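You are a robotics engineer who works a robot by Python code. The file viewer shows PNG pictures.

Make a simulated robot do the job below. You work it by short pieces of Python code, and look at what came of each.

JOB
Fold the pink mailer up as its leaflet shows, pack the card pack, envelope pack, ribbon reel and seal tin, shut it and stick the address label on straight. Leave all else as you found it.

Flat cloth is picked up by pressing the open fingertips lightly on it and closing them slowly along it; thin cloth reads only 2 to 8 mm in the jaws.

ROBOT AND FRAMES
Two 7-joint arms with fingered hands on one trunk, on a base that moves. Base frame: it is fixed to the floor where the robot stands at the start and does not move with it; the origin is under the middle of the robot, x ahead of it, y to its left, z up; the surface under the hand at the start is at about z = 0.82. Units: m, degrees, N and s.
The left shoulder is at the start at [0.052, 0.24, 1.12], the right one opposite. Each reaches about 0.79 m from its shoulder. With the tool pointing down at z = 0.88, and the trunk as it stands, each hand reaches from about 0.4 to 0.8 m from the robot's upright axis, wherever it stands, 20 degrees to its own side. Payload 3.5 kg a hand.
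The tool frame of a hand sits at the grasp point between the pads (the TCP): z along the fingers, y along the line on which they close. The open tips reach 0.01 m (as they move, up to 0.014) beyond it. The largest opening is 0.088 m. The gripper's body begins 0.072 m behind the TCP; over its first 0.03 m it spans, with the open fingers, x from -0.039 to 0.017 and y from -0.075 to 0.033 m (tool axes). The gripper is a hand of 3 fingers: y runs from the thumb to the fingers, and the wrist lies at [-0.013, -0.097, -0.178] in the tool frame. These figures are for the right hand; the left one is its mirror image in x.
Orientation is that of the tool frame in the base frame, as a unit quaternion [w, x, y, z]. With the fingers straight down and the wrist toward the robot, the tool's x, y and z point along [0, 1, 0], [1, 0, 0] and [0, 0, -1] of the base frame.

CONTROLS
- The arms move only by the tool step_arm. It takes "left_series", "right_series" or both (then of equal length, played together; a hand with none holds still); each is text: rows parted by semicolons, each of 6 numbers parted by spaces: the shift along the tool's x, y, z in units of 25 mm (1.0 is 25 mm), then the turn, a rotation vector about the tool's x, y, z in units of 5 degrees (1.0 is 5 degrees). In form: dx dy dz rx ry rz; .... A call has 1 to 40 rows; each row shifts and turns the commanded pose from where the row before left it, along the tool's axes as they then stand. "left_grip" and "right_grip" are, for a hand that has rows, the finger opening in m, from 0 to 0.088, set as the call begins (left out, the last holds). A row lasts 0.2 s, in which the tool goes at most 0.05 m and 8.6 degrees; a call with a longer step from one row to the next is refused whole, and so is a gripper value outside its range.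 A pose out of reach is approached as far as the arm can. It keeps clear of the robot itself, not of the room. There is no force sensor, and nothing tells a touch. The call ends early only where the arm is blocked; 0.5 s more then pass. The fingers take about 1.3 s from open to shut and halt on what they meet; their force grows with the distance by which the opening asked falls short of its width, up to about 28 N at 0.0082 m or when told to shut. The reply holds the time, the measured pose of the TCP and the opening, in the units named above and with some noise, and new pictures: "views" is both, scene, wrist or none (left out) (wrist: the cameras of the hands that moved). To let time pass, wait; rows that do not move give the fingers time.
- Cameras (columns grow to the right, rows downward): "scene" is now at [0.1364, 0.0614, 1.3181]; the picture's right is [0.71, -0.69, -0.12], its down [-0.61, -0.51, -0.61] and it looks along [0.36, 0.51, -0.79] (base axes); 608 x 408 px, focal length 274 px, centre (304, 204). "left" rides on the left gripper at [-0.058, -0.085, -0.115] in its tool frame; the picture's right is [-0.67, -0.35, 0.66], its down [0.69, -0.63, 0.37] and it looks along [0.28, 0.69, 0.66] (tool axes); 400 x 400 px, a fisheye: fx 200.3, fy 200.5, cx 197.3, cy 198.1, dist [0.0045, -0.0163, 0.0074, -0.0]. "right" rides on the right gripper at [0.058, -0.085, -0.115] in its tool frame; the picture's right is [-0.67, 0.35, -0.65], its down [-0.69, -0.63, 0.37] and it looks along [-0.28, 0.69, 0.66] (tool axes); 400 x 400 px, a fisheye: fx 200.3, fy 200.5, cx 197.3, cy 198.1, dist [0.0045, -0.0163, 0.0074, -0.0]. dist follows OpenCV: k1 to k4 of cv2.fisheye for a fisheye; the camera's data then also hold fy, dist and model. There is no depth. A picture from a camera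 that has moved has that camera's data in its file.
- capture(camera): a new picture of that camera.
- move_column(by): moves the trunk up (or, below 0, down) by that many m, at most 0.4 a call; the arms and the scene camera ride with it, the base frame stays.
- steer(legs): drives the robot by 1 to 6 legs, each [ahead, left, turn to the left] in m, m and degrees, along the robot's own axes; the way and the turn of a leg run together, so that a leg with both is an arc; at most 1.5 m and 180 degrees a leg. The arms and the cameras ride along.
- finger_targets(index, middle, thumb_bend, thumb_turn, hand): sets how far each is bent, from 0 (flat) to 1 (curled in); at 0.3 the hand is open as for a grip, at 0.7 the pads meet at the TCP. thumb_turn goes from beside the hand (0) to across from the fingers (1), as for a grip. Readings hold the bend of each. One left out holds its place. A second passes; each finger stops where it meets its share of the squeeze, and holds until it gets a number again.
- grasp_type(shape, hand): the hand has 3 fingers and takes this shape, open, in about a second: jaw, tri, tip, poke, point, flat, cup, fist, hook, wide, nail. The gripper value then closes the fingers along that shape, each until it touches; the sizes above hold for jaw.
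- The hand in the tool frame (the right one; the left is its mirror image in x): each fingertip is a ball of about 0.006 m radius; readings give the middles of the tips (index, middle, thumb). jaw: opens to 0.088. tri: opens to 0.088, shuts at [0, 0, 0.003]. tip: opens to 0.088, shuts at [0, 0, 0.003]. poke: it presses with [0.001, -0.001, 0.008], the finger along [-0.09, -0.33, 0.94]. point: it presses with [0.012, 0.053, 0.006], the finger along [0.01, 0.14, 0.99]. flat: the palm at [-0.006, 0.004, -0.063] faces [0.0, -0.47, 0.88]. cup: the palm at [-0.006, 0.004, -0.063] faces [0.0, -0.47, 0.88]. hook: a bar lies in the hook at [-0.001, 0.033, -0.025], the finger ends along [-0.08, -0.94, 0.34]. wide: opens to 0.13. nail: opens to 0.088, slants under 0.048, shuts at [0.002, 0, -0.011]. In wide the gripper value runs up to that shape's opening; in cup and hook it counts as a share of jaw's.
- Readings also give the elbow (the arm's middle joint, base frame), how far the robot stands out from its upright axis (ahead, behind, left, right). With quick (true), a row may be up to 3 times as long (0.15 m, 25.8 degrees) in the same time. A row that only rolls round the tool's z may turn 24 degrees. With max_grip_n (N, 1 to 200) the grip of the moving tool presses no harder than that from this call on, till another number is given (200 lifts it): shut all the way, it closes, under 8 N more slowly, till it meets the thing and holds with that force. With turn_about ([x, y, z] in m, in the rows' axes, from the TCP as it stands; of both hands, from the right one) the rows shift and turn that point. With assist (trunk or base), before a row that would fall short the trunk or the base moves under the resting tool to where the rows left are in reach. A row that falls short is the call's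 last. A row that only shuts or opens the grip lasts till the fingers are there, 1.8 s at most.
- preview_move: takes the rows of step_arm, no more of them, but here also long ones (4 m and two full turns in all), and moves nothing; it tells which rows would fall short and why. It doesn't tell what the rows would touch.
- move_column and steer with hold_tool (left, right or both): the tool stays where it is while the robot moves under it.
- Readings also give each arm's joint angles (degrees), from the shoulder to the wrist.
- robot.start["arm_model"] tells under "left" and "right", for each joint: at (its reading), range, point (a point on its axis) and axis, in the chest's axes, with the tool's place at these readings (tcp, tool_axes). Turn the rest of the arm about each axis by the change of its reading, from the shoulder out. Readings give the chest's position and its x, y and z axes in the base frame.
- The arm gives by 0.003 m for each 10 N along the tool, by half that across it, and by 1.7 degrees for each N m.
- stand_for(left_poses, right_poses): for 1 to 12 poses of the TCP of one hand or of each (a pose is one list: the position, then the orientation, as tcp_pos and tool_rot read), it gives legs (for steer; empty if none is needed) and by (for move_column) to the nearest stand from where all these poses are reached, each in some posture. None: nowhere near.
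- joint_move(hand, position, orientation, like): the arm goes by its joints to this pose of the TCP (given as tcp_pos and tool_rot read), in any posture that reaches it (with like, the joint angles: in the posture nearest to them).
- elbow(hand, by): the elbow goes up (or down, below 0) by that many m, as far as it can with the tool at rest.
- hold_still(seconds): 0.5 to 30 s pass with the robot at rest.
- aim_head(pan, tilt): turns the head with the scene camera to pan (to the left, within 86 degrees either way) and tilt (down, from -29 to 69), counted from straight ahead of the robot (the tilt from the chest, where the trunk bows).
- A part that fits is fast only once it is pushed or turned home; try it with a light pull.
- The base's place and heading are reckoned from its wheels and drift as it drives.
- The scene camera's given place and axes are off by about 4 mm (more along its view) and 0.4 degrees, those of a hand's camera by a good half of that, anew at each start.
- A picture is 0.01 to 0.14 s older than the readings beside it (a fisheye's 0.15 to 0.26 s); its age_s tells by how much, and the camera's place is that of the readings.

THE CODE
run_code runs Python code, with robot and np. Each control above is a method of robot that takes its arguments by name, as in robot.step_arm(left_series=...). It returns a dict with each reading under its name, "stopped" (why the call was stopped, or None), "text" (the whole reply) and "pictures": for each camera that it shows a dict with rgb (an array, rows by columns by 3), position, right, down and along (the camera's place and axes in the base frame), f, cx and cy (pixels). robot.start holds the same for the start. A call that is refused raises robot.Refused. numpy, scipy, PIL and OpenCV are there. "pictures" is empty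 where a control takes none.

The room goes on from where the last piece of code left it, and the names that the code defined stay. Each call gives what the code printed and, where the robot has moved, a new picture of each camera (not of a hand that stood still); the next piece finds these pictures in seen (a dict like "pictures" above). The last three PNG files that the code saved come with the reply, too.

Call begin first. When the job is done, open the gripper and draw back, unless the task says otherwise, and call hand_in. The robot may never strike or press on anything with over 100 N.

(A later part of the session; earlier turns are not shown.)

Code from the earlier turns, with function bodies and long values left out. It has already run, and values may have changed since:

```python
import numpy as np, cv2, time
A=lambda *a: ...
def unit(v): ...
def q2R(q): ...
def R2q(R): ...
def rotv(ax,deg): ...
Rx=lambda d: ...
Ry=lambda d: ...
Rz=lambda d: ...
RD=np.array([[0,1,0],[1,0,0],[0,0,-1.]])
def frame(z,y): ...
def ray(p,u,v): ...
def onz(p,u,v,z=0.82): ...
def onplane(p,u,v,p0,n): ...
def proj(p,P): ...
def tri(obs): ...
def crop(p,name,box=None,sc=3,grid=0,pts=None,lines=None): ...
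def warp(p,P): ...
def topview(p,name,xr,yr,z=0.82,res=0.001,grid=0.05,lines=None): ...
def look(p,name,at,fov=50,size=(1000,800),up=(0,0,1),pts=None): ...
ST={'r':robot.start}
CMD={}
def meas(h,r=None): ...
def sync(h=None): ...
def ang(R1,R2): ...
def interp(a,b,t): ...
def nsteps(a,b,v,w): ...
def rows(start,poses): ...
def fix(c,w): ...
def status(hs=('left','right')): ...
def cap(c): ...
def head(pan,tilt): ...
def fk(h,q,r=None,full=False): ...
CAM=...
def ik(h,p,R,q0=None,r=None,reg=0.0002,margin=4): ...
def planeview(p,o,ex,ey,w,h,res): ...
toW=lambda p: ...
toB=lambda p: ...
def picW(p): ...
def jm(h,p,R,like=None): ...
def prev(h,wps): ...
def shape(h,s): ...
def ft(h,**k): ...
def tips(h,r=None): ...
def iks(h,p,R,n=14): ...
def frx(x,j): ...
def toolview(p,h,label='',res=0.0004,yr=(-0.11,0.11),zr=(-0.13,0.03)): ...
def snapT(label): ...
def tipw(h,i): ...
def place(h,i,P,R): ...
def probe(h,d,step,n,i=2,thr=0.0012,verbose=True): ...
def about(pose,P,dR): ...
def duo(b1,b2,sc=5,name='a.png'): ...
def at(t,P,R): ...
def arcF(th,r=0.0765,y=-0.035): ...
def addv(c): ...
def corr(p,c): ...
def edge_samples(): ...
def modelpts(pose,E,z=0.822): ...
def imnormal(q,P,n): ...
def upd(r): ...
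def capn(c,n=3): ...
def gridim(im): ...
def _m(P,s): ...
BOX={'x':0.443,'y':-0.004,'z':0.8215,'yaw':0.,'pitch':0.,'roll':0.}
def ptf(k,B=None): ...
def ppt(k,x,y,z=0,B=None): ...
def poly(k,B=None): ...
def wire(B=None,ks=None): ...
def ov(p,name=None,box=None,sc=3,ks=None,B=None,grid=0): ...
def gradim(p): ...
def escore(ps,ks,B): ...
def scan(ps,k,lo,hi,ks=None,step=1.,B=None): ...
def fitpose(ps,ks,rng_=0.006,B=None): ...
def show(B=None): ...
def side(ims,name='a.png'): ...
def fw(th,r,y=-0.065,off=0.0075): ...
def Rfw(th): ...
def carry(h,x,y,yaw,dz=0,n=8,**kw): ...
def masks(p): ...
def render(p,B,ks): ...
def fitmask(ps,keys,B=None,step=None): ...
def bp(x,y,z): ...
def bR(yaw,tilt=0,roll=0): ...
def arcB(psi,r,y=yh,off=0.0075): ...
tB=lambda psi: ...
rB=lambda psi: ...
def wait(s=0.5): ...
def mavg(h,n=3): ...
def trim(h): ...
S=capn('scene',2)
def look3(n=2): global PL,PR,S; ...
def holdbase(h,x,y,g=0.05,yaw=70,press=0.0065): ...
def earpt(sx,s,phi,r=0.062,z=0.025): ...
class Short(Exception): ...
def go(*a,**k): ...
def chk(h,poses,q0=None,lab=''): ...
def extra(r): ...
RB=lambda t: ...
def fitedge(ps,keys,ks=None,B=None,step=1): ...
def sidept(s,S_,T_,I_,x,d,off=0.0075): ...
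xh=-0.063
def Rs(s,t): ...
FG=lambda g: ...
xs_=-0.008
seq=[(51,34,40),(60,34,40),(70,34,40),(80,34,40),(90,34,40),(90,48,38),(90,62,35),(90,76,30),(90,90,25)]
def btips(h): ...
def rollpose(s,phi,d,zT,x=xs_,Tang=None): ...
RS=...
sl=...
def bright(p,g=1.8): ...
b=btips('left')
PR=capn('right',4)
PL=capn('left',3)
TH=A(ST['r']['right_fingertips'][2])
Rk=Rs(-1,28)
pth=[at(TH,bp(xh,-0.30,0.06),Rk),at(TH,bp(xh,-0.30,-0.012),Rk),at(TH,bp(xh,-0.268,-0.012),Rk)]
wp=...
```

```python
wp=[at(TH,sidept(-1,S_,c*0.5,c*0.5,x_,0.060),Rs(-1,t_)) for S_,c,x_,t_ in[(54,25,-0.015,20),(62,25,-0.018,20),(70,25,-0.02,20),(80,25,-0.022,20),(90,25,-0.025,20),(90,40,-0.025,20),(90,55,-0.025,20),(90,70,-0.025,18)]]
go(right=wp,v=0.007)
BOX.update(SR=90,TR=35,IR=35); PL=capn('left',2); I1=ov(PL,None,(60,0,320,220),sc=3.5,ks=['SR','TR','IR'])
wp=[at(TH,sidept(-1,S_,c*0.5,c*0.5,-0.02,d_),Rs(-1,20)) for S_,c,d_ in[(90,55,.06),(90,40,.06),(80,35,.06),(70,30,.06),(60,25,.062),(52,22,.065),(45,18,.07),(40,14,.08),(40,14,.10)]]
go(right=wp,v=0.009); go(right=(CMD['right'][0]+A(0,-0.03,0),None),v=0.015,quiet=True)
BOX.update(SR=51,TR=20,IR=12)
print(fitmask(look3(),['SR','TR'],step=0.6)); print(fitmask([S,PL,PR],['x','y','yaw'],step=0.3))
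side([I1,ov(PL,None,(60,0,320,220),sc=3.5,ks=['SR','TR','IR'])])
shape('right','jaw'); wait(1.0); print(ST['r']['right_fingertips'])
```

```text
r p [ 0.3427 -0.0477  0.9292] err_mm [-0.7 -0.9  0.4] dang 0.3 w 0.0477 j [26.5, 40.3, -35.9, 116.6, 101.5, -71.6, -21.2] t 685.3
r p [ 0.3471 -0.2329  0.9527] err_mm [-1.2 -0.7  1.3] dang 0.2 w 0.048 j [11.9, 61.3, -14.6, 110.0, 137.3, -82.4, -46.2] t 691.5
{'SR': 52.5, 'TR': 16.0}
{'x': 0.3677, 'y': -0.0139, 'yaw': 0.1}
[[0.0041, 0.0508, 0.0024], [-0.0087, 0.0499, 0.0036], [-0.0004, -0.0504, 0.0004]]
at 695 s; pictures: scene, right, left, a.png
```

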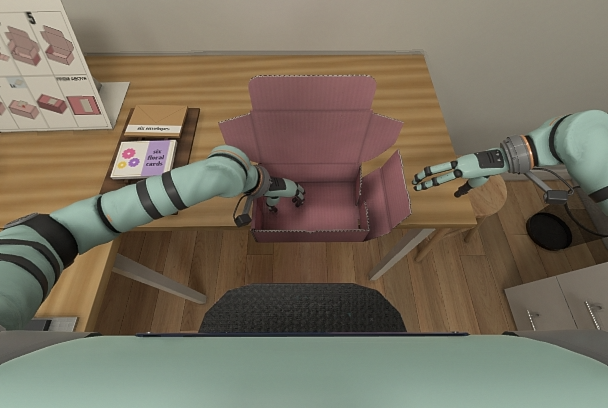

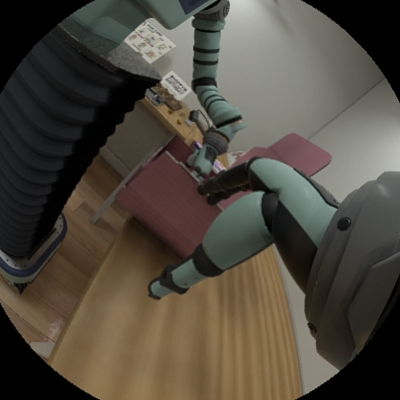

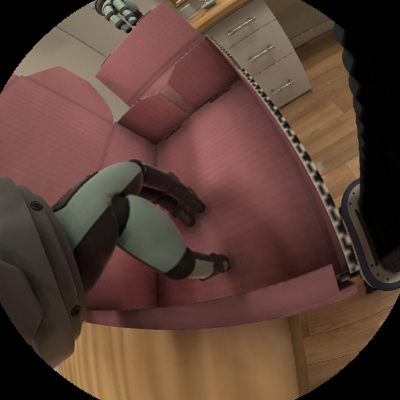

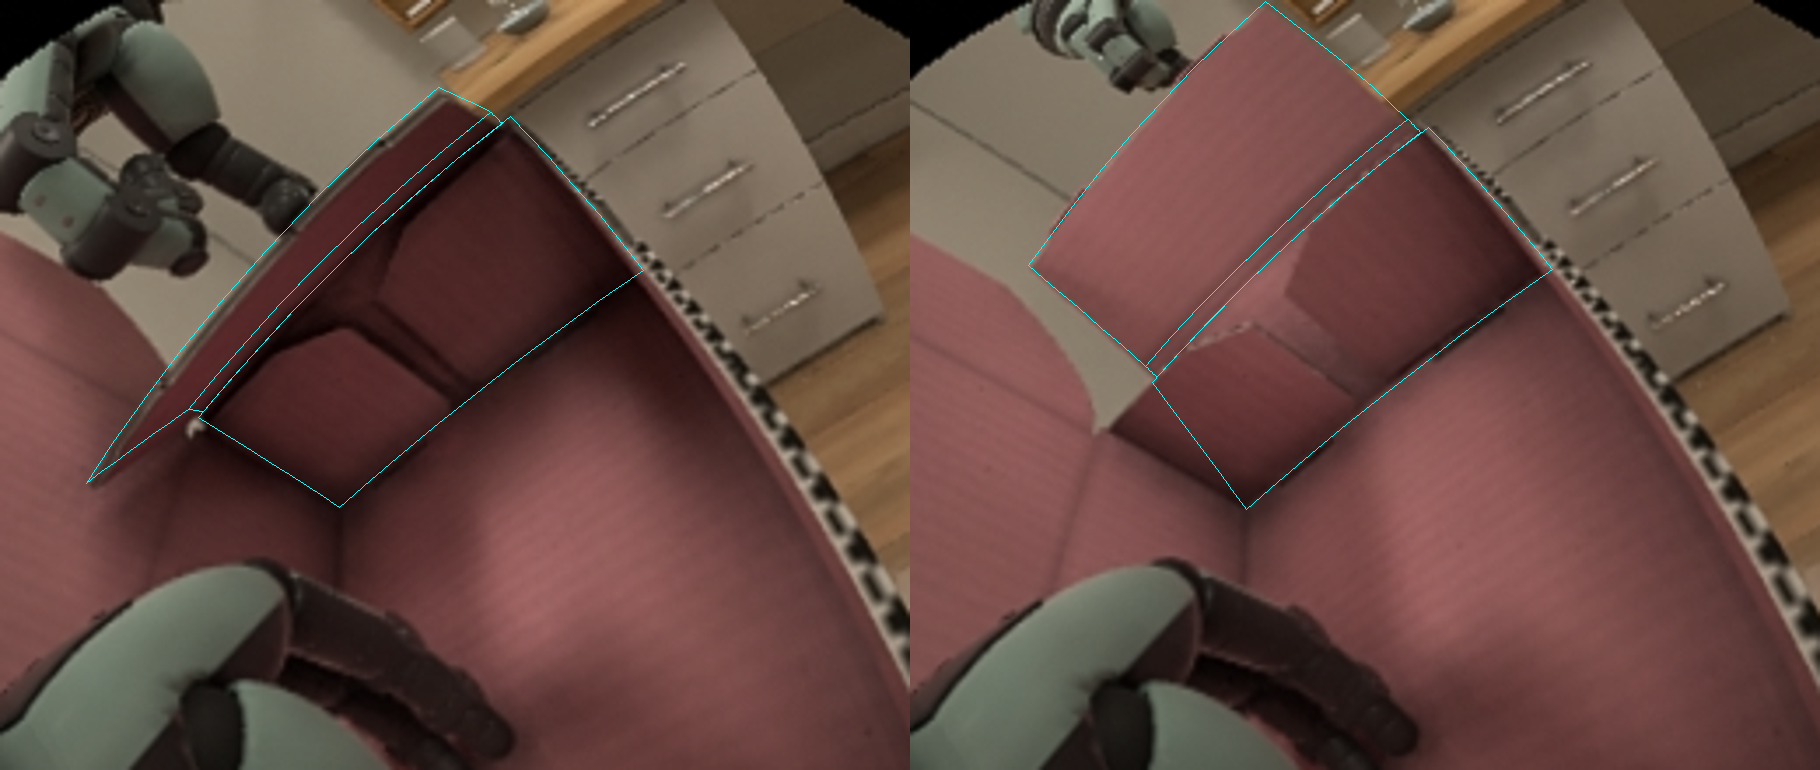

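```python
p0=sidept(-1,48,15,15,xs_,0.058,0.02)
go(right=at(FG(0.088),p0,Rs(-1,40)),v=0.015,rg=0.088,quiet=True); trim('right')
go(right=[at(FG(0.088),sidept(-1,S_,c/2,c/2,xs_,0.058),Rs(-1,t_)) for S_,c,t_ in seq],v=0.007); print(btips('right'))
for a_ in RS[:4]:
    P_,g,tau=rollpose(-1,*a_); go(right=P_,rg=round(float(g),4),v=0.005,w=3,quiet=True); b=btips('right'); print(a_[0],ST['r']['right_width'],b[0],b[2])
BOX.update(SR=90,TR=68,IR=60); look3()
side([ov(PL,None,(60,0,320,220),sc=3.5,ks=['SR','TR','IR']),ov(PR,None,(60,80,320,340),sc=3,ks=['SR','TR','base'])])
```

```text
trim right [-0.7 -0.5 -0.4] 0.24
r p [ 0.3589 -0.1183  0.8914] err_mm [-1.1 -0.4  0.7] dang 0.3 w 0.0833 j [17.3, 43.3, -26.8, 105.2, 120.4, -73.6, -46.7] t 702.7
[[-0.0132 -0.0574  0.0893]
 [ 0.0017 -0.0566  0.0876]
 [-0.0087 -0.1499  0.0482]]
92 0.073 [-0.012  -0.0559  0.0835] [-0.0077 -0.129   0.0476]
106 0.0662 [-0.0109 -0.0546  0.0705] [-0.0072 -0.128   0.046 ]
118 0.0612 [-0.011  -0.0573  0.0593] [-0.0081 -0.1275  0.0433]
128 0.0573 [-0.0125 -0.0615  0.0508] [-0.0081 -0.1292  0.0402]
at 707 s; pictures: scene, right, left, a.png
```

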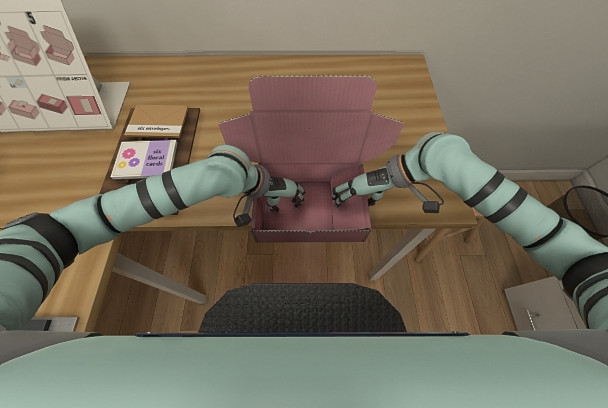

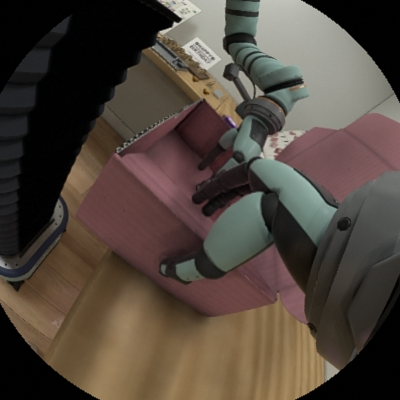

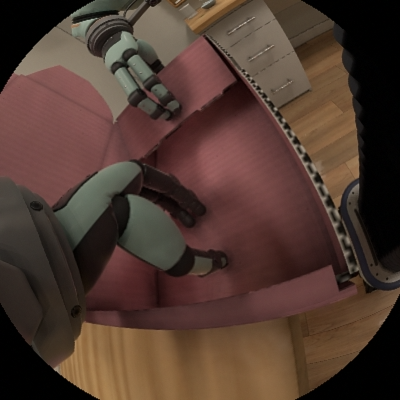

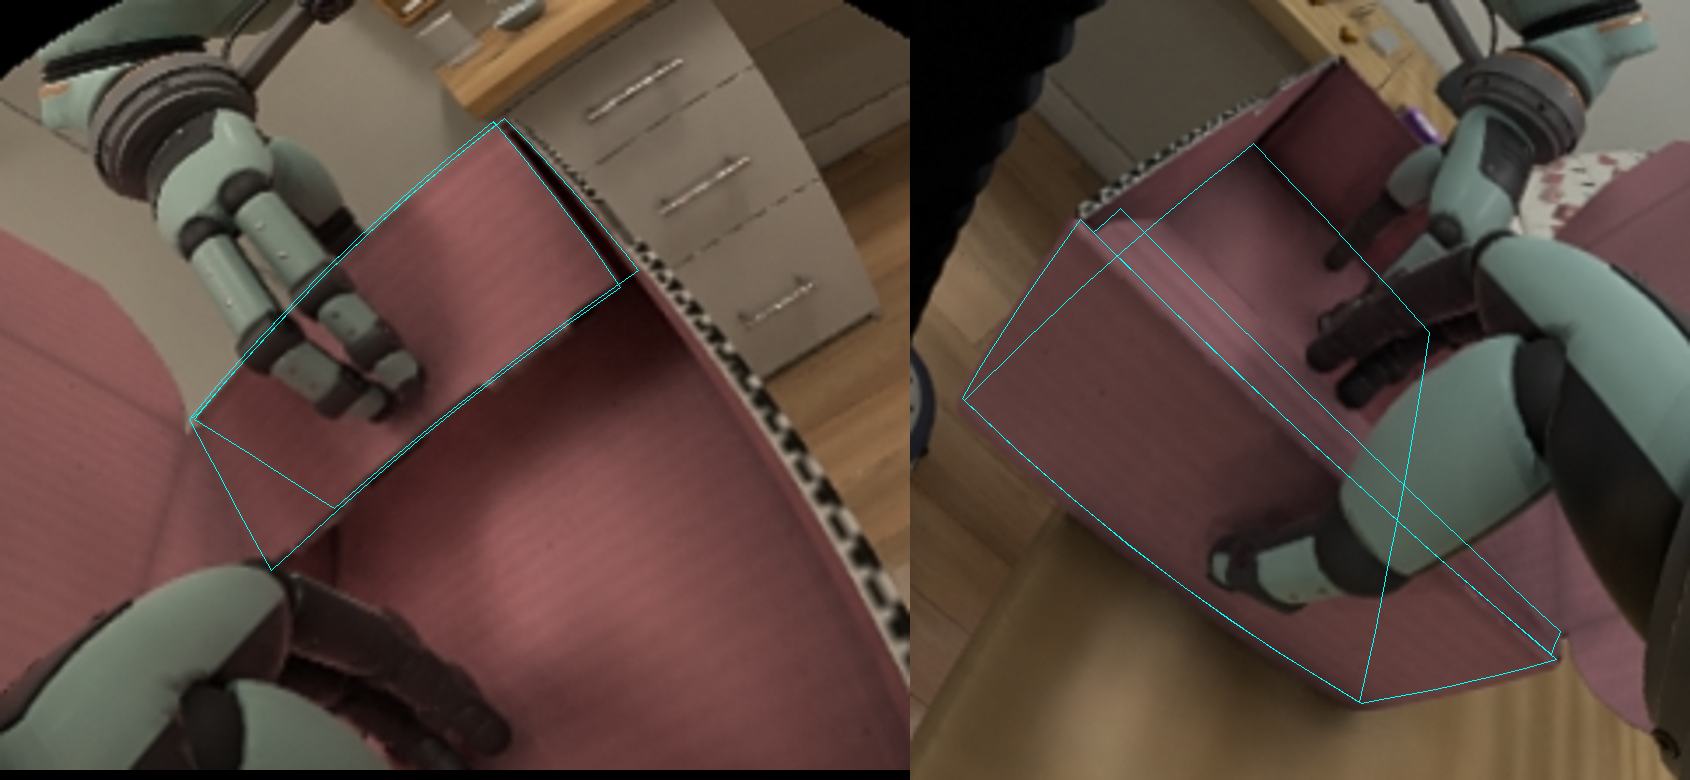

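```python
BOX['y']-=0.0012
for a_ in RS[4:]:
    P_,g,tau=rollpose(-1,*a_); go(right=P_,rg=round(float(g),4),v=0.004,w=3,quiet=True); b=btips('right'); print(a_[0],ST['r']['right_width'],b[0],b[2])
for g,yc in[(0.012,0.1145),(0.0,0.1165)]:
    go(right=(bp(xs_,-yc,0.032),Rs(-1,0)),rg=g,v=0.002,w=2,quiet=True,hold=2); b=btips('right'); print(g,ST['r']['right_width'],b[:,1])
for i in range(4):
    wait(1.5); b=btips('right'); print(ST['r']['right_width'],b[:,1])
    if b[0,1]-b[2,1]<0.0185 and i>0: break
BOX.update(SR=90,TR=90,IR=90); look3()
slR=[[ppt('base',x1,-0.112),ppt('base',x2,-0.112),ppt('base',x2,-0.116),ppt('base',x1,-0.116),ppt('base',x1,-0.112)] for x1,x2 in[(-0.059,-0.027),(0.027,0.059)]]
side([crop(bright(PL,1.5),None,(100,20,270,170),sc=5.5,lines=slR)])
```

```text
137 0.0521 [-0.0133 -0.0653  0.0433] [-0.0079 -0.1265  0.0363]
145 0.0415 [-0.0123 -0.0752  0.0393] [-0.0073 -0.1279  0.0337]
153 0.0305 [-0.0137 -0.0808  0.0363] [-0.0094 -0.1248  0.033 ]
161 0.0247 [-0.0123 -0.0914  0.0339] [-0.0079 -0.1229  0.0325]
168 0.0233 [-0.012  -0.0909  0.0336] [-0.0076 -0.1231  0.0335]
0.012 0.0202 [-0.095  -0.0927 -0.1239]
0.0 0.02 [-0.0957 -0.0931 -0.1243]
0.0194 [-0.0953 -0.0936 -0.1245]
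0.0193 [-0.0949 -0.0932 -0.1241]
0.0192 [-0.0987 -0.0968 -0.1268]
0.0185 [-0.0994 -0.0982 -0.1272]
at 720 s; pictures: scene, right, a.png
```

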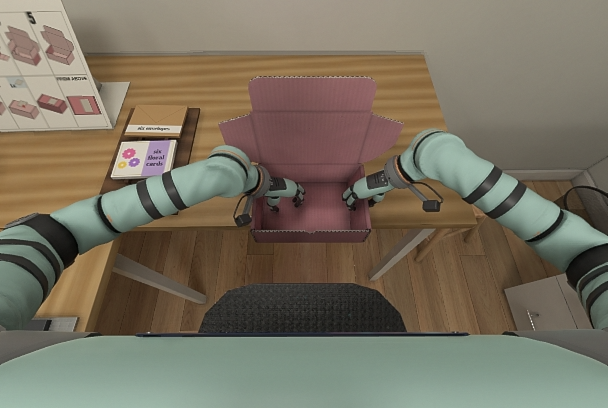

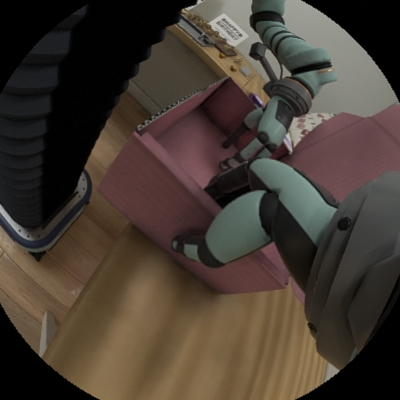

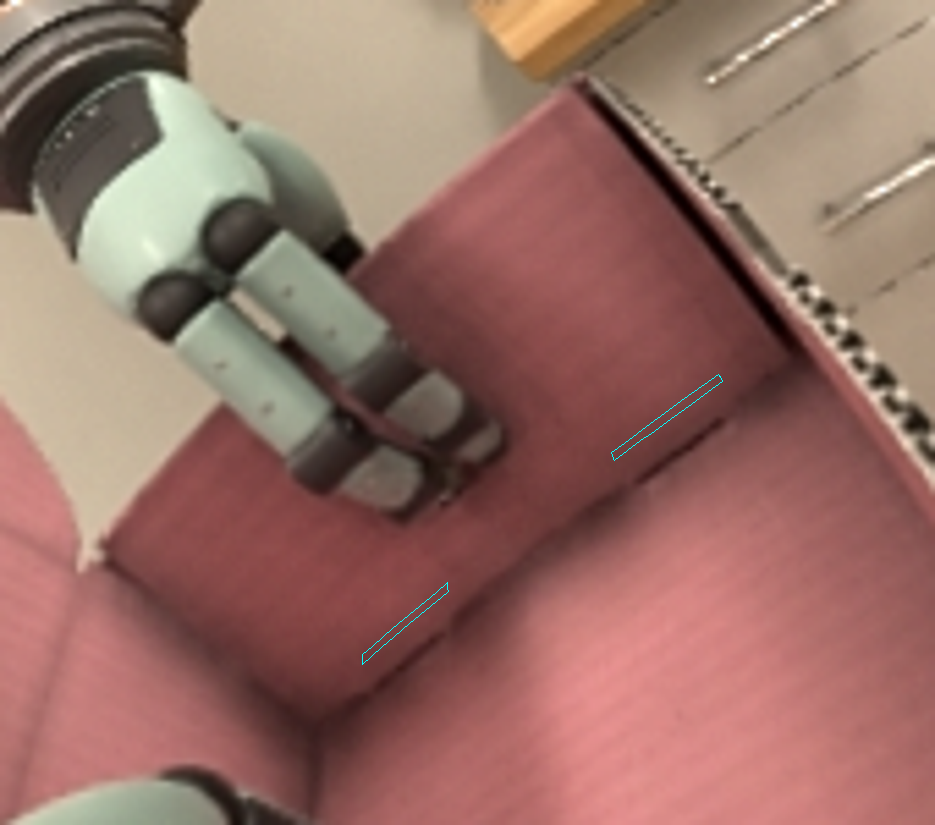

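```python
for dy,dz in[(0.001,0.0),(0.003,0.001),(0.004,0.002),(0.002,0.001)]:
    go(right=(bp(xs_,-0.117-dy,0.032+dz),Rs(-1,0)),rg=0.0,v=0.001,quiet=True,hold=5); b=btips('right'); print(dy,dz,ST['r']['right_width'],b[:,1],b[:,2],ST['r']['right_bend'])
    if b[0,1]-b[2,1]<0.0185: break
PL=capn('left',3)
side([crop(bright(PL,1.5),None,(100,20,270,170),sc=5.5,lines=slR)])
```

```text
0.001 0.0 0.0184 [-0.1    -0.1008 -0.1266] [0.0326 0.0326 0.0331] [0.64, 0.63, 0.64, 1.0]
0.003 0.001 0.0178 [-0.1039 -0.1038 -0.1271] [0.0337 0.0337 0.0349] [0.64, 0.64, 0.65, 1.0]
0.004 0.002 0.0166 [-0.108  -0.1079 -0.1285] [0.0331 0.034  0.0332] [0.66, 0.66, 0.65, 1.0]
0.002 0.001 0.0107 [-0.1118 -0.1116 -0.1278] [0.0323 0.0323 0.0326] [0.7, 0.69, 0.67, 1.0]
at 728 s; pictures: scene, right, a.png
```

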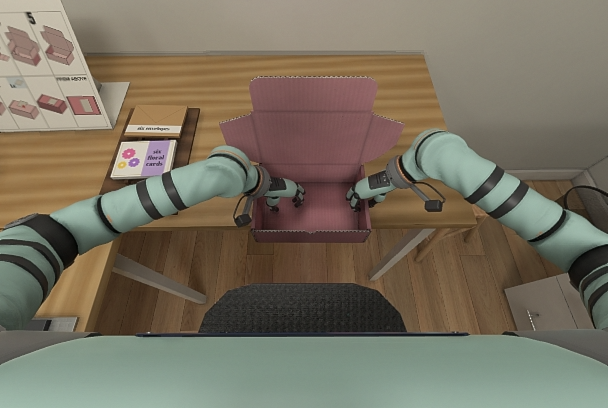

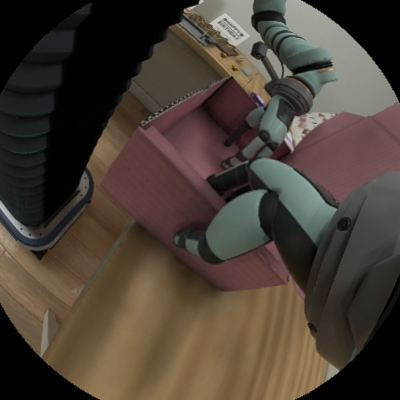

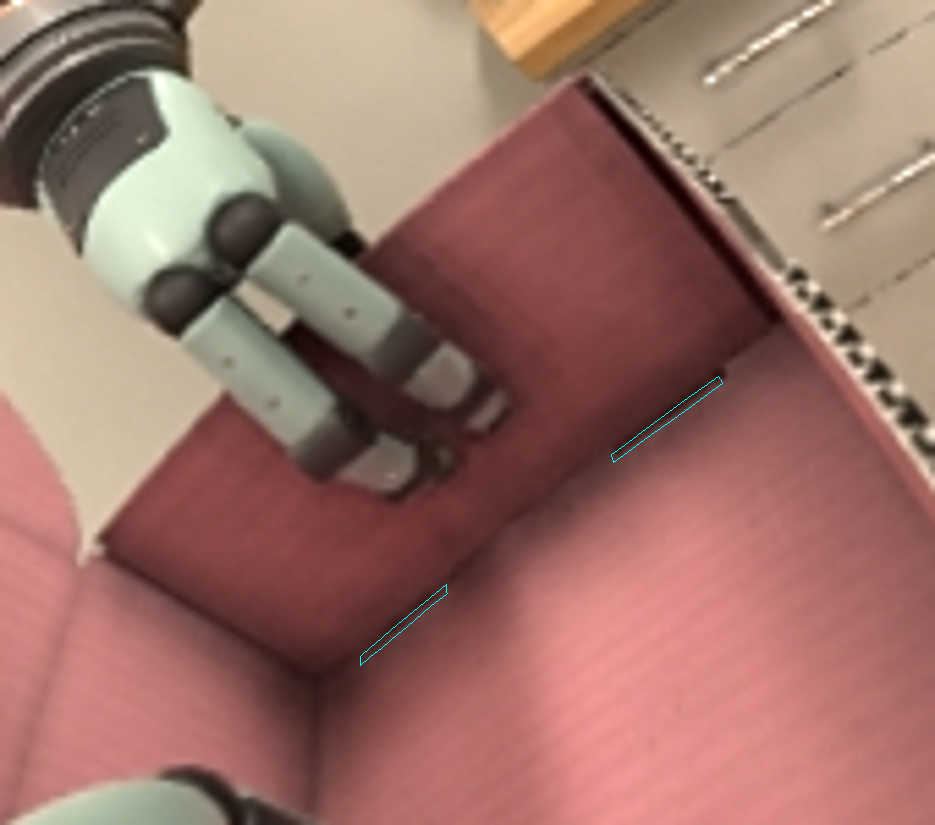

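```python
wait(1.5)
go(right=(bp(xs_,-0.117,0.033),Rs(-1,0)),rg=0.04,quiet=True,hold=3); wait(1.0)
PL=capn('left',3); I1=crop(bright(PL,1.5),None,(100,20,270,170),sc=5,lines=slR)
go(left=[(bp(0.005,0.053,0.02),None),(bp(0.0,0.05,0.12),None),(bp(-0.01,0.16,0.14),None)],v=0.015,quiet=True)
print(fitmask(look3(),['x','y','yaw','B','lid'],step=0.3))
side([I1,ov(PL,sc=2.2)])
```

```text
{'x': 0.3665, 'y': -0.0178, 'yaw': -0.1, 'B': 86.7, 'lid': 1.5}
at 736 s; pictures: scene, right, left, a.png
```

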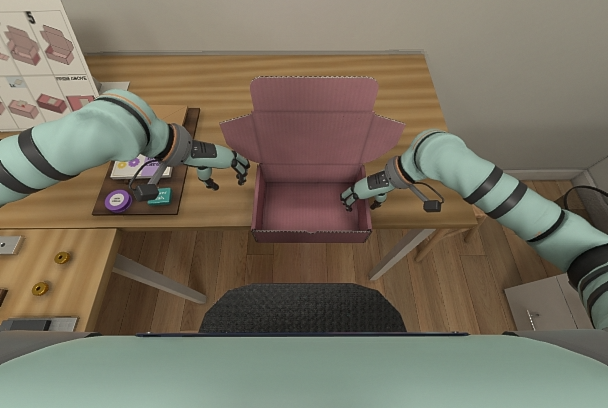

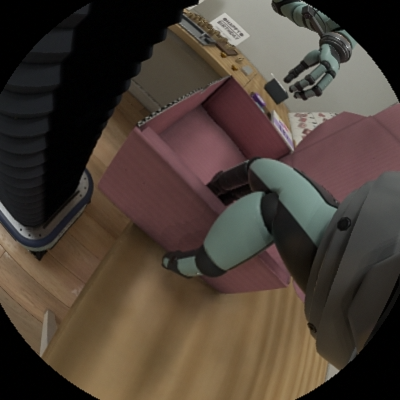

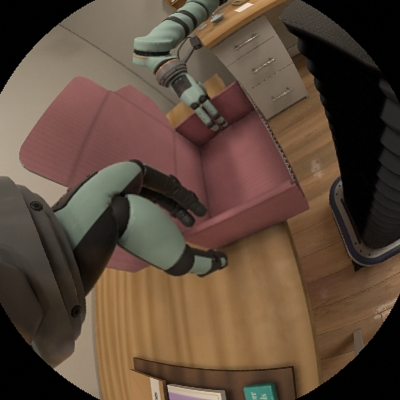

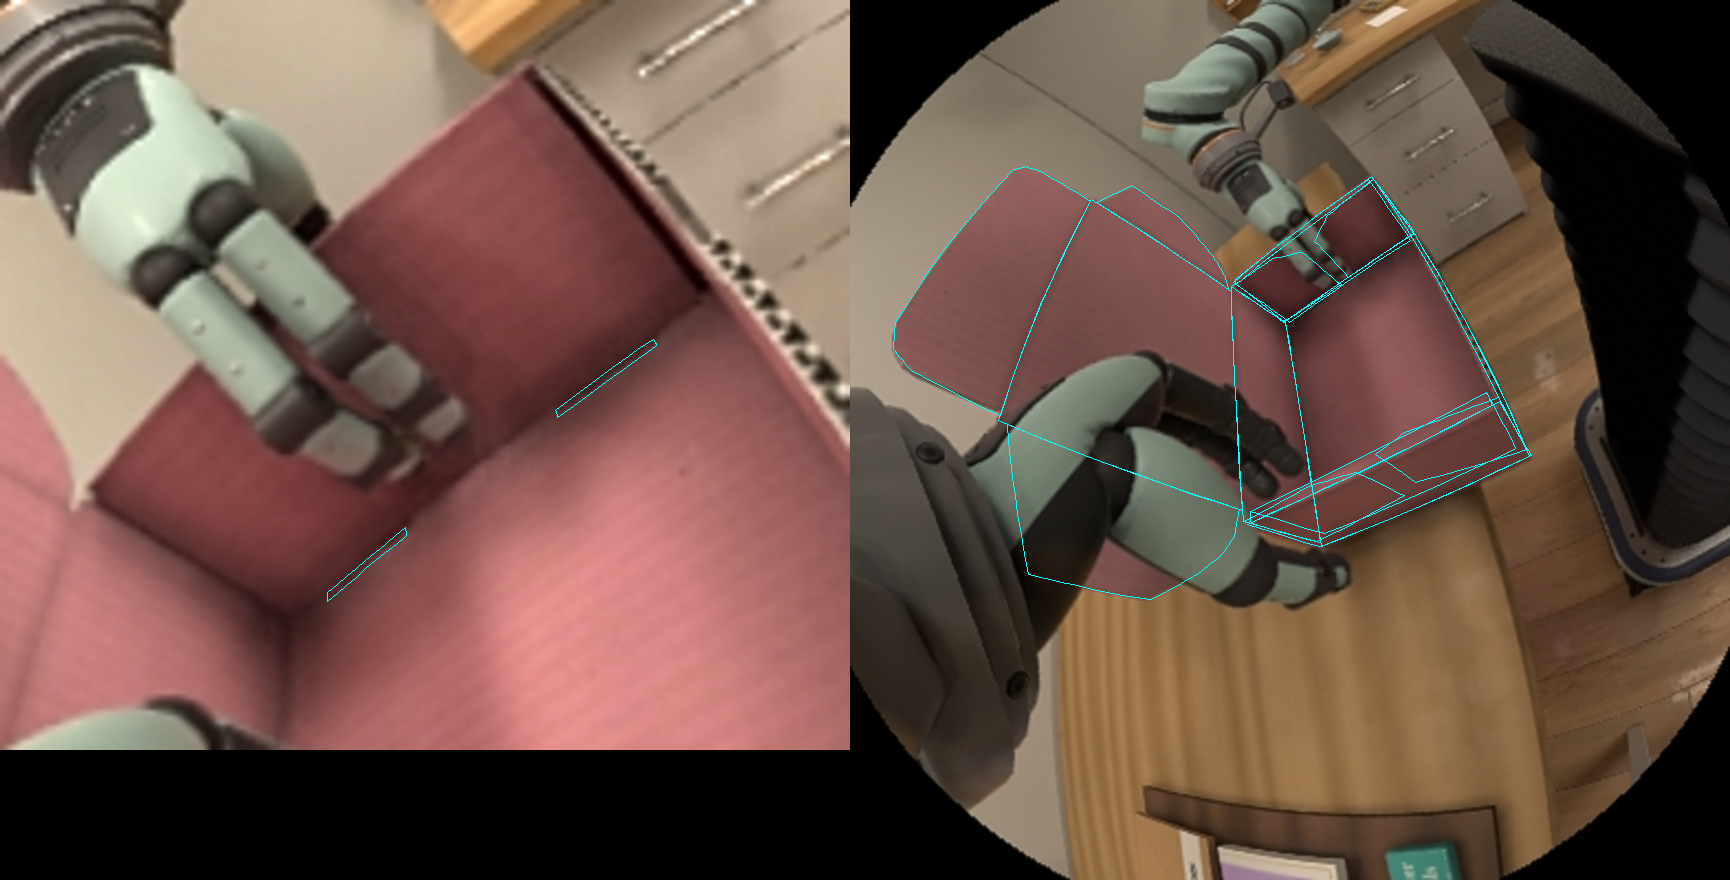

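```python
BOX.update(eFL=90,eFR=90,eBL=90,eBR=90,B=88,lid=0)
go(left=(bp(xs_,0.117,0.125),Rs(1,0)),lg=0.04,quiet=True); trim('left')
go(left=(bp(xs_,0.117,0.045),Rs(1,0)),right=(bp(xs_,-0.117,0.045),Rs(-1,0)),v=0.015,quiet=True)
go(left=(None,None),right=(None,None),lg=0.004,rg=0.004,quiet=True); wait(0.5)
def carry2(x,y,yaw,n=4):
    P0=A(BOX['x'],BOX['y'],0.82); d=A(x,y,0.82)-P0; dy=yaw-BOX['yaw']; W={}
    for h in('left','right'):
        W[h]=[]
        for t in np.arange(1,n+1)/n:
            q=about(CMD[h],P0,Rz(dy*t)); W[h].append((q[0]+d*t,q[1]))
    go(v=0.01,w=3,**W); BOX.update(x=x,y=y,yaw=yaw)
carry2(0.47,0.03,0)
go(left=(None,None),right=(None,None),lg=0.04,rg=0.04,quiet=True); wait(0.5)
go(left=[(bp(xs_,0.117,0.125),None),(bp(-0.04,0.25,0.15),bR(-50))],right=[(bp(xs_,-0.117,0.125),None),(bp(-0.04,-0.25,0.15),bR(60))],v=0.02,quiet=True)
print(fitmask(look3(),['x','y','yaw','B','lid'],step=0.3))
```

```text
trim left [0.2 2.2 1.5] 0.72
l p [0.4619 0.1467 0.8672] err_mm [-0.1 -0.3  0.7] dang 0.4 w 0.0057 j [44.4, 44.9, -47.5, 86.7, 111.1, -75.3, -35.9] t 745.7
r p [ 0.462  -0.0857  0.8654] err_mm [ 0.   1.3 -1.1] dang 0.3 w 0.0061 j [43.4, 34.2, -42.1, 85.2, 102.9, -82.1, -28.0] t 745.7
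{'x': 0.4698, 'y': 0.029, 'yaw': -0.3, 'B': 87.8, 'lid': 0.1}
at 750 s; pictures: scene, right, left
```

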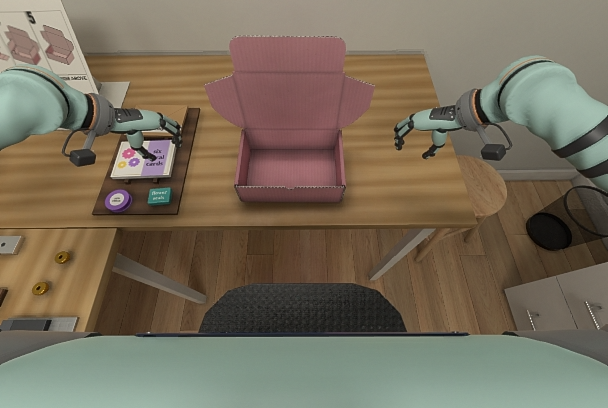

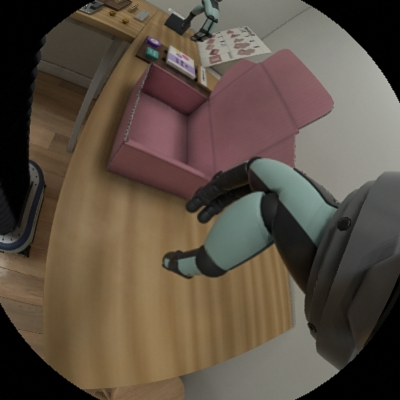

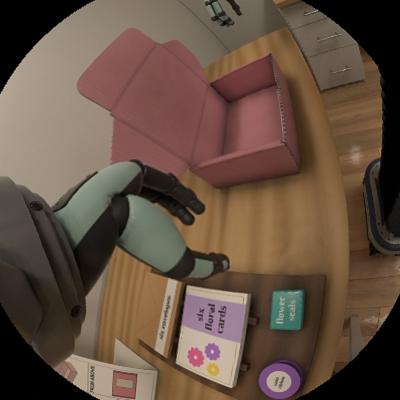

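```python
go(left=(A(0.42,0.34,1.05),Rz(-20)@RD),right=(A(0.42,-0.27,1.05),Rz(50)@RD),quiet=True)
r=upd(robot.move_column(by=-0.08)); sync(); print(r['chest position']); status()
GV=[]
for P,R in[(A(0.45,0.50,0.93),RD),(A(0.62,0.49,0.92),RD),(A(0.56,0.40,0.92),Rz(40)@Ry(-15)@RD)]:
    if prev('left',(P,R)):
        go(left=(P,R),quiet=True); wait(0.5); GV.append(capn('left',4))
head(35,55); GS=capn('scene',4)
side([topview(p,None,(0.34,0.72),(0.28,0.52),z=0.848,res=0.0004,grid=0.02) for p in GV])
```

```text
[0.0125 0.0019 1.1453]
l p [0.4186 0.339  0.9701] err_mm [0. 0. 0.] dang 0.0 w 0.0399 j [22.2, 110.7, -23.5, 128.8, 93.4, -40.7, 38.7] t 753.3
r p [ 0.4203 -0.2698  0.9728] err_mm [0. 0. 0.] dang 0.0 w 0.0386 j [34.2, 91.1, -23.9, 124.7, 113.2, -61.3, 9.1] t 753.3
every row is in reach
every row is in reach
every row is in reach
at 762 s; pictures: scene, right, left, a.png
```

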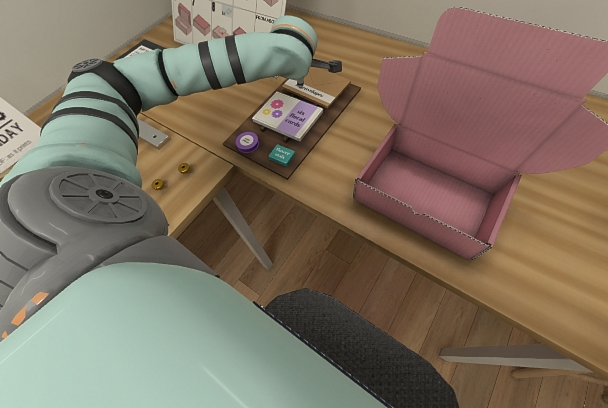

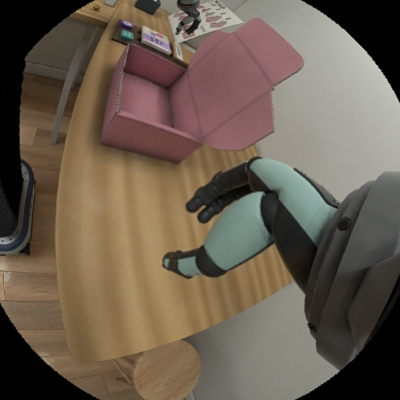

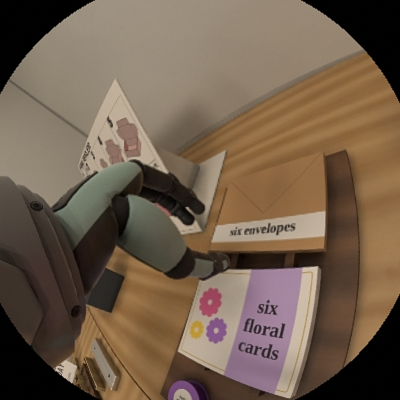

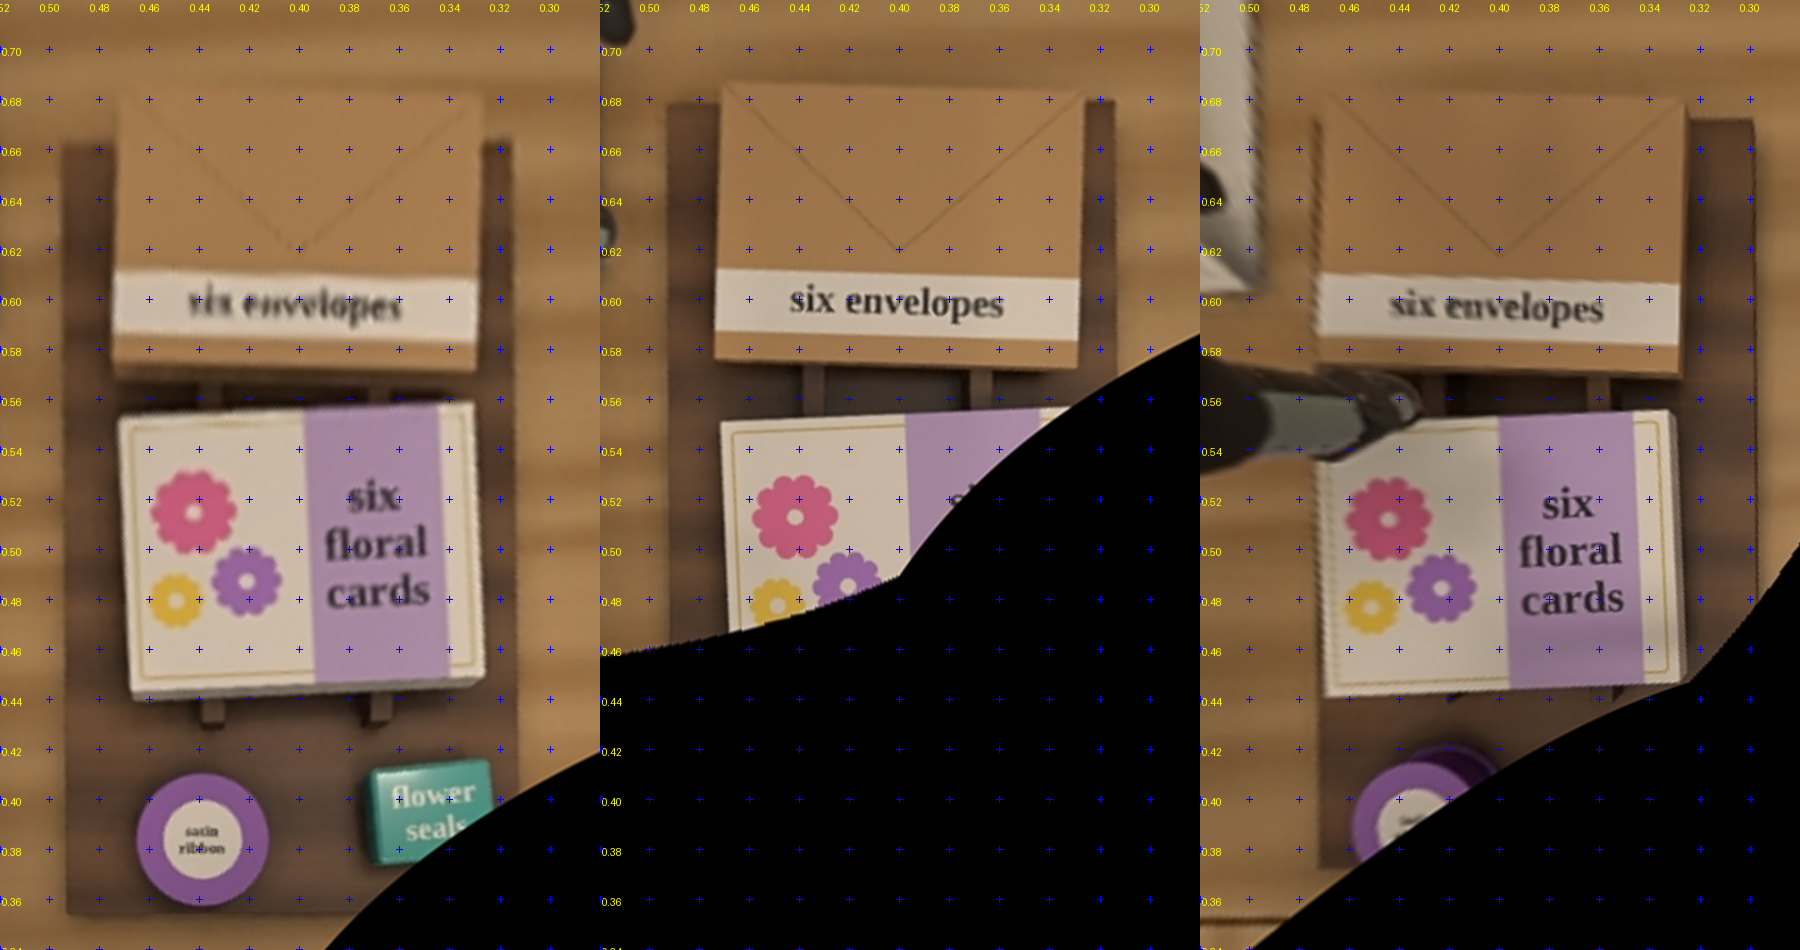

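```python
def tv(p,px,py): 
    P=A(0.72-py*0.0004,0.52-px*0.0004,0.848); u=proj(p,P); return (p,u[0],u[1])
for nm,pts in dict(flower=[(194,512),(195,517),(189,519)],yellow=[(176,601),(178,606),(172,607)],cardFR=[(473,403),None,(468,410)],bandUL=[(114,270),(116,268),(120,273)],bandLR=[(476,342),(478,341),(478,345)],V=[(298,253),(300,250),(299,255)]).items():
    print(nm,tri([tv(p,*q) for p,q in zip(GV,pts) if q])[0])
Rv=Rz(20)@Ry(-45)@RD; Pv=A(0.40,0.33,0.92)
cam=Pv+Rv@CAM['left'][0]; print(cam)
if prev('left',[(A(0.45,0.36,0.95),Rz(20)@Ry(-20)@RD),(Pv,Rv)]):
    go(left=[(A(0.45,0.36,0.95),Rz(20)@Ry(-20)@RD),(Pv,Rv)],quiet=True); wait(0.5); GV.append(capn('left',4))
q=look(GV[-1],'a.png',(0.42,0.39,0.835),fov=70,size=(1300,900))
```

```text
flower [0.513  0.4421 0.8504]
yellow [0.4781 0.449  0.8502]
cardFR [0.5556 0.3322 0.8508]
bandUL [0.6127 0.4742 0.8468]
bandLR [0.5831 0.3291 0.8477]
V [0.6191 0.4005 0.8479]
[0.2869 0.2271 0.9412]
left hand would fall short: row 2 (row 2: joint 4 at its end (1 is at the shoulder); short by 0.039 m and 15.0 degrees; the last pose is in reach with the trunk moved by 0.05 m; with assist the robot looks for a place from which the rows are in reach)
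at 762 s; pictures: scene, a.png
```

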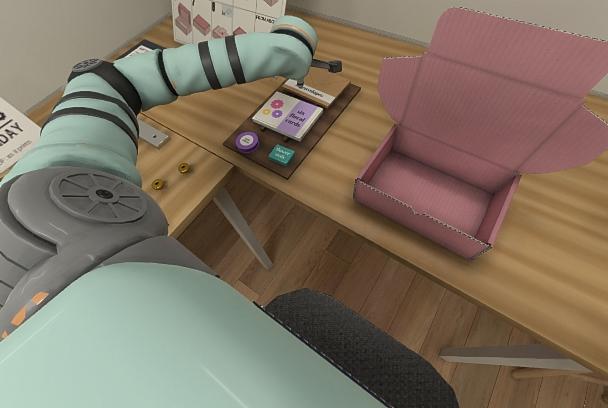

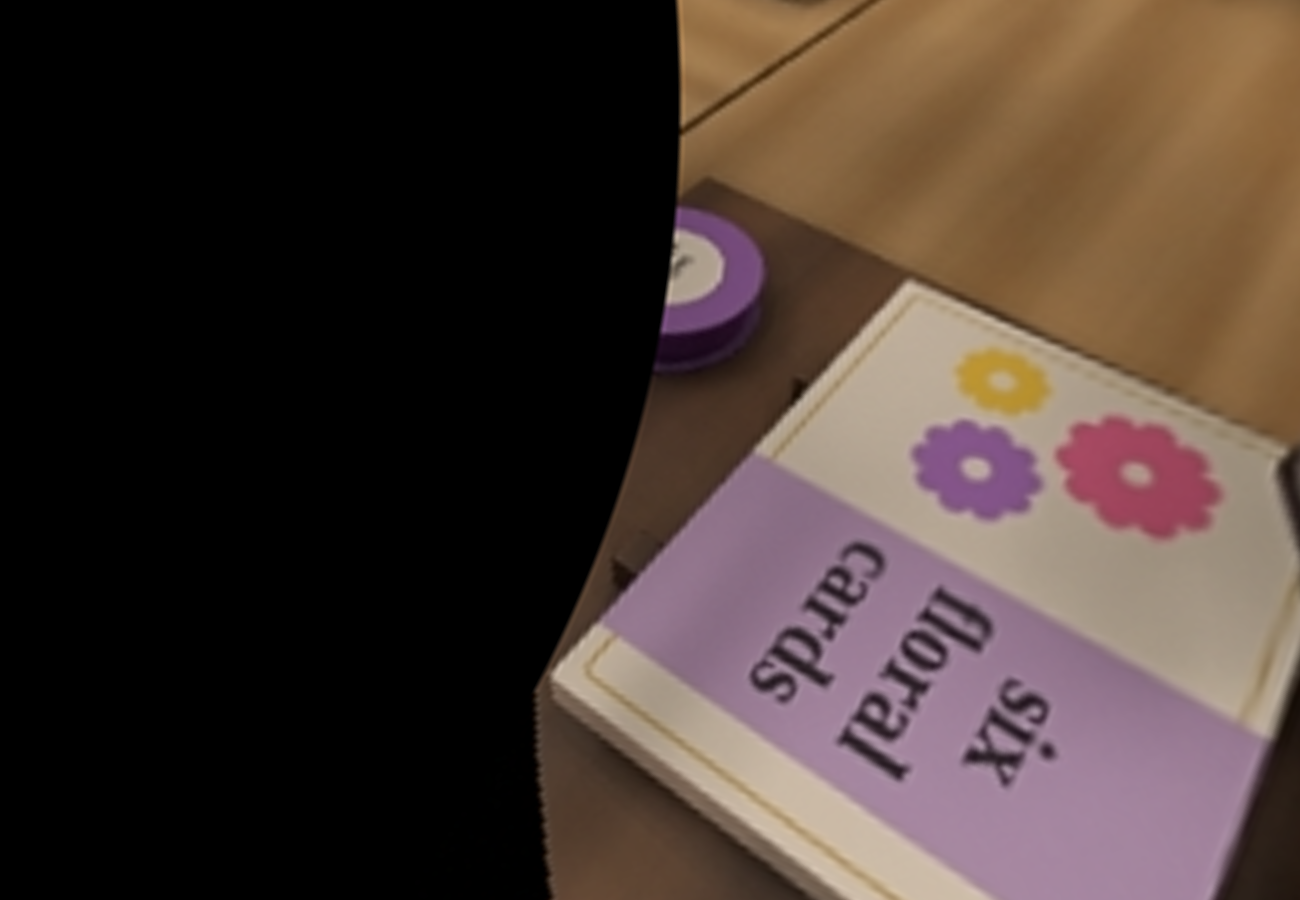

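```python
for P,R in[(A(0.50,0.52,0.895),Rz(-40)@Ry(-25)@RD),(A(0.44,0.44,0.90),Rz(-35)@RD)]:
    w=[(P+A(0,0,0.04),R),(P,R)]
    if prev('left',w):
        go(left=w,quiet=True); wait(0.5); GV.append(capn('left',4))
q1=look(GV[-2],None,(0.44,0.42,0.835),fov=60,size=(950,800)); q2=look(GV[-1],None,(0.40,0.39,0.835),fov=60,size=(950,800))
side([q1['rgb'],q2['rgb']])
```

```text
every row is in reach
every row is in reach
at 769 s; pictures: scene, left, a.png
```

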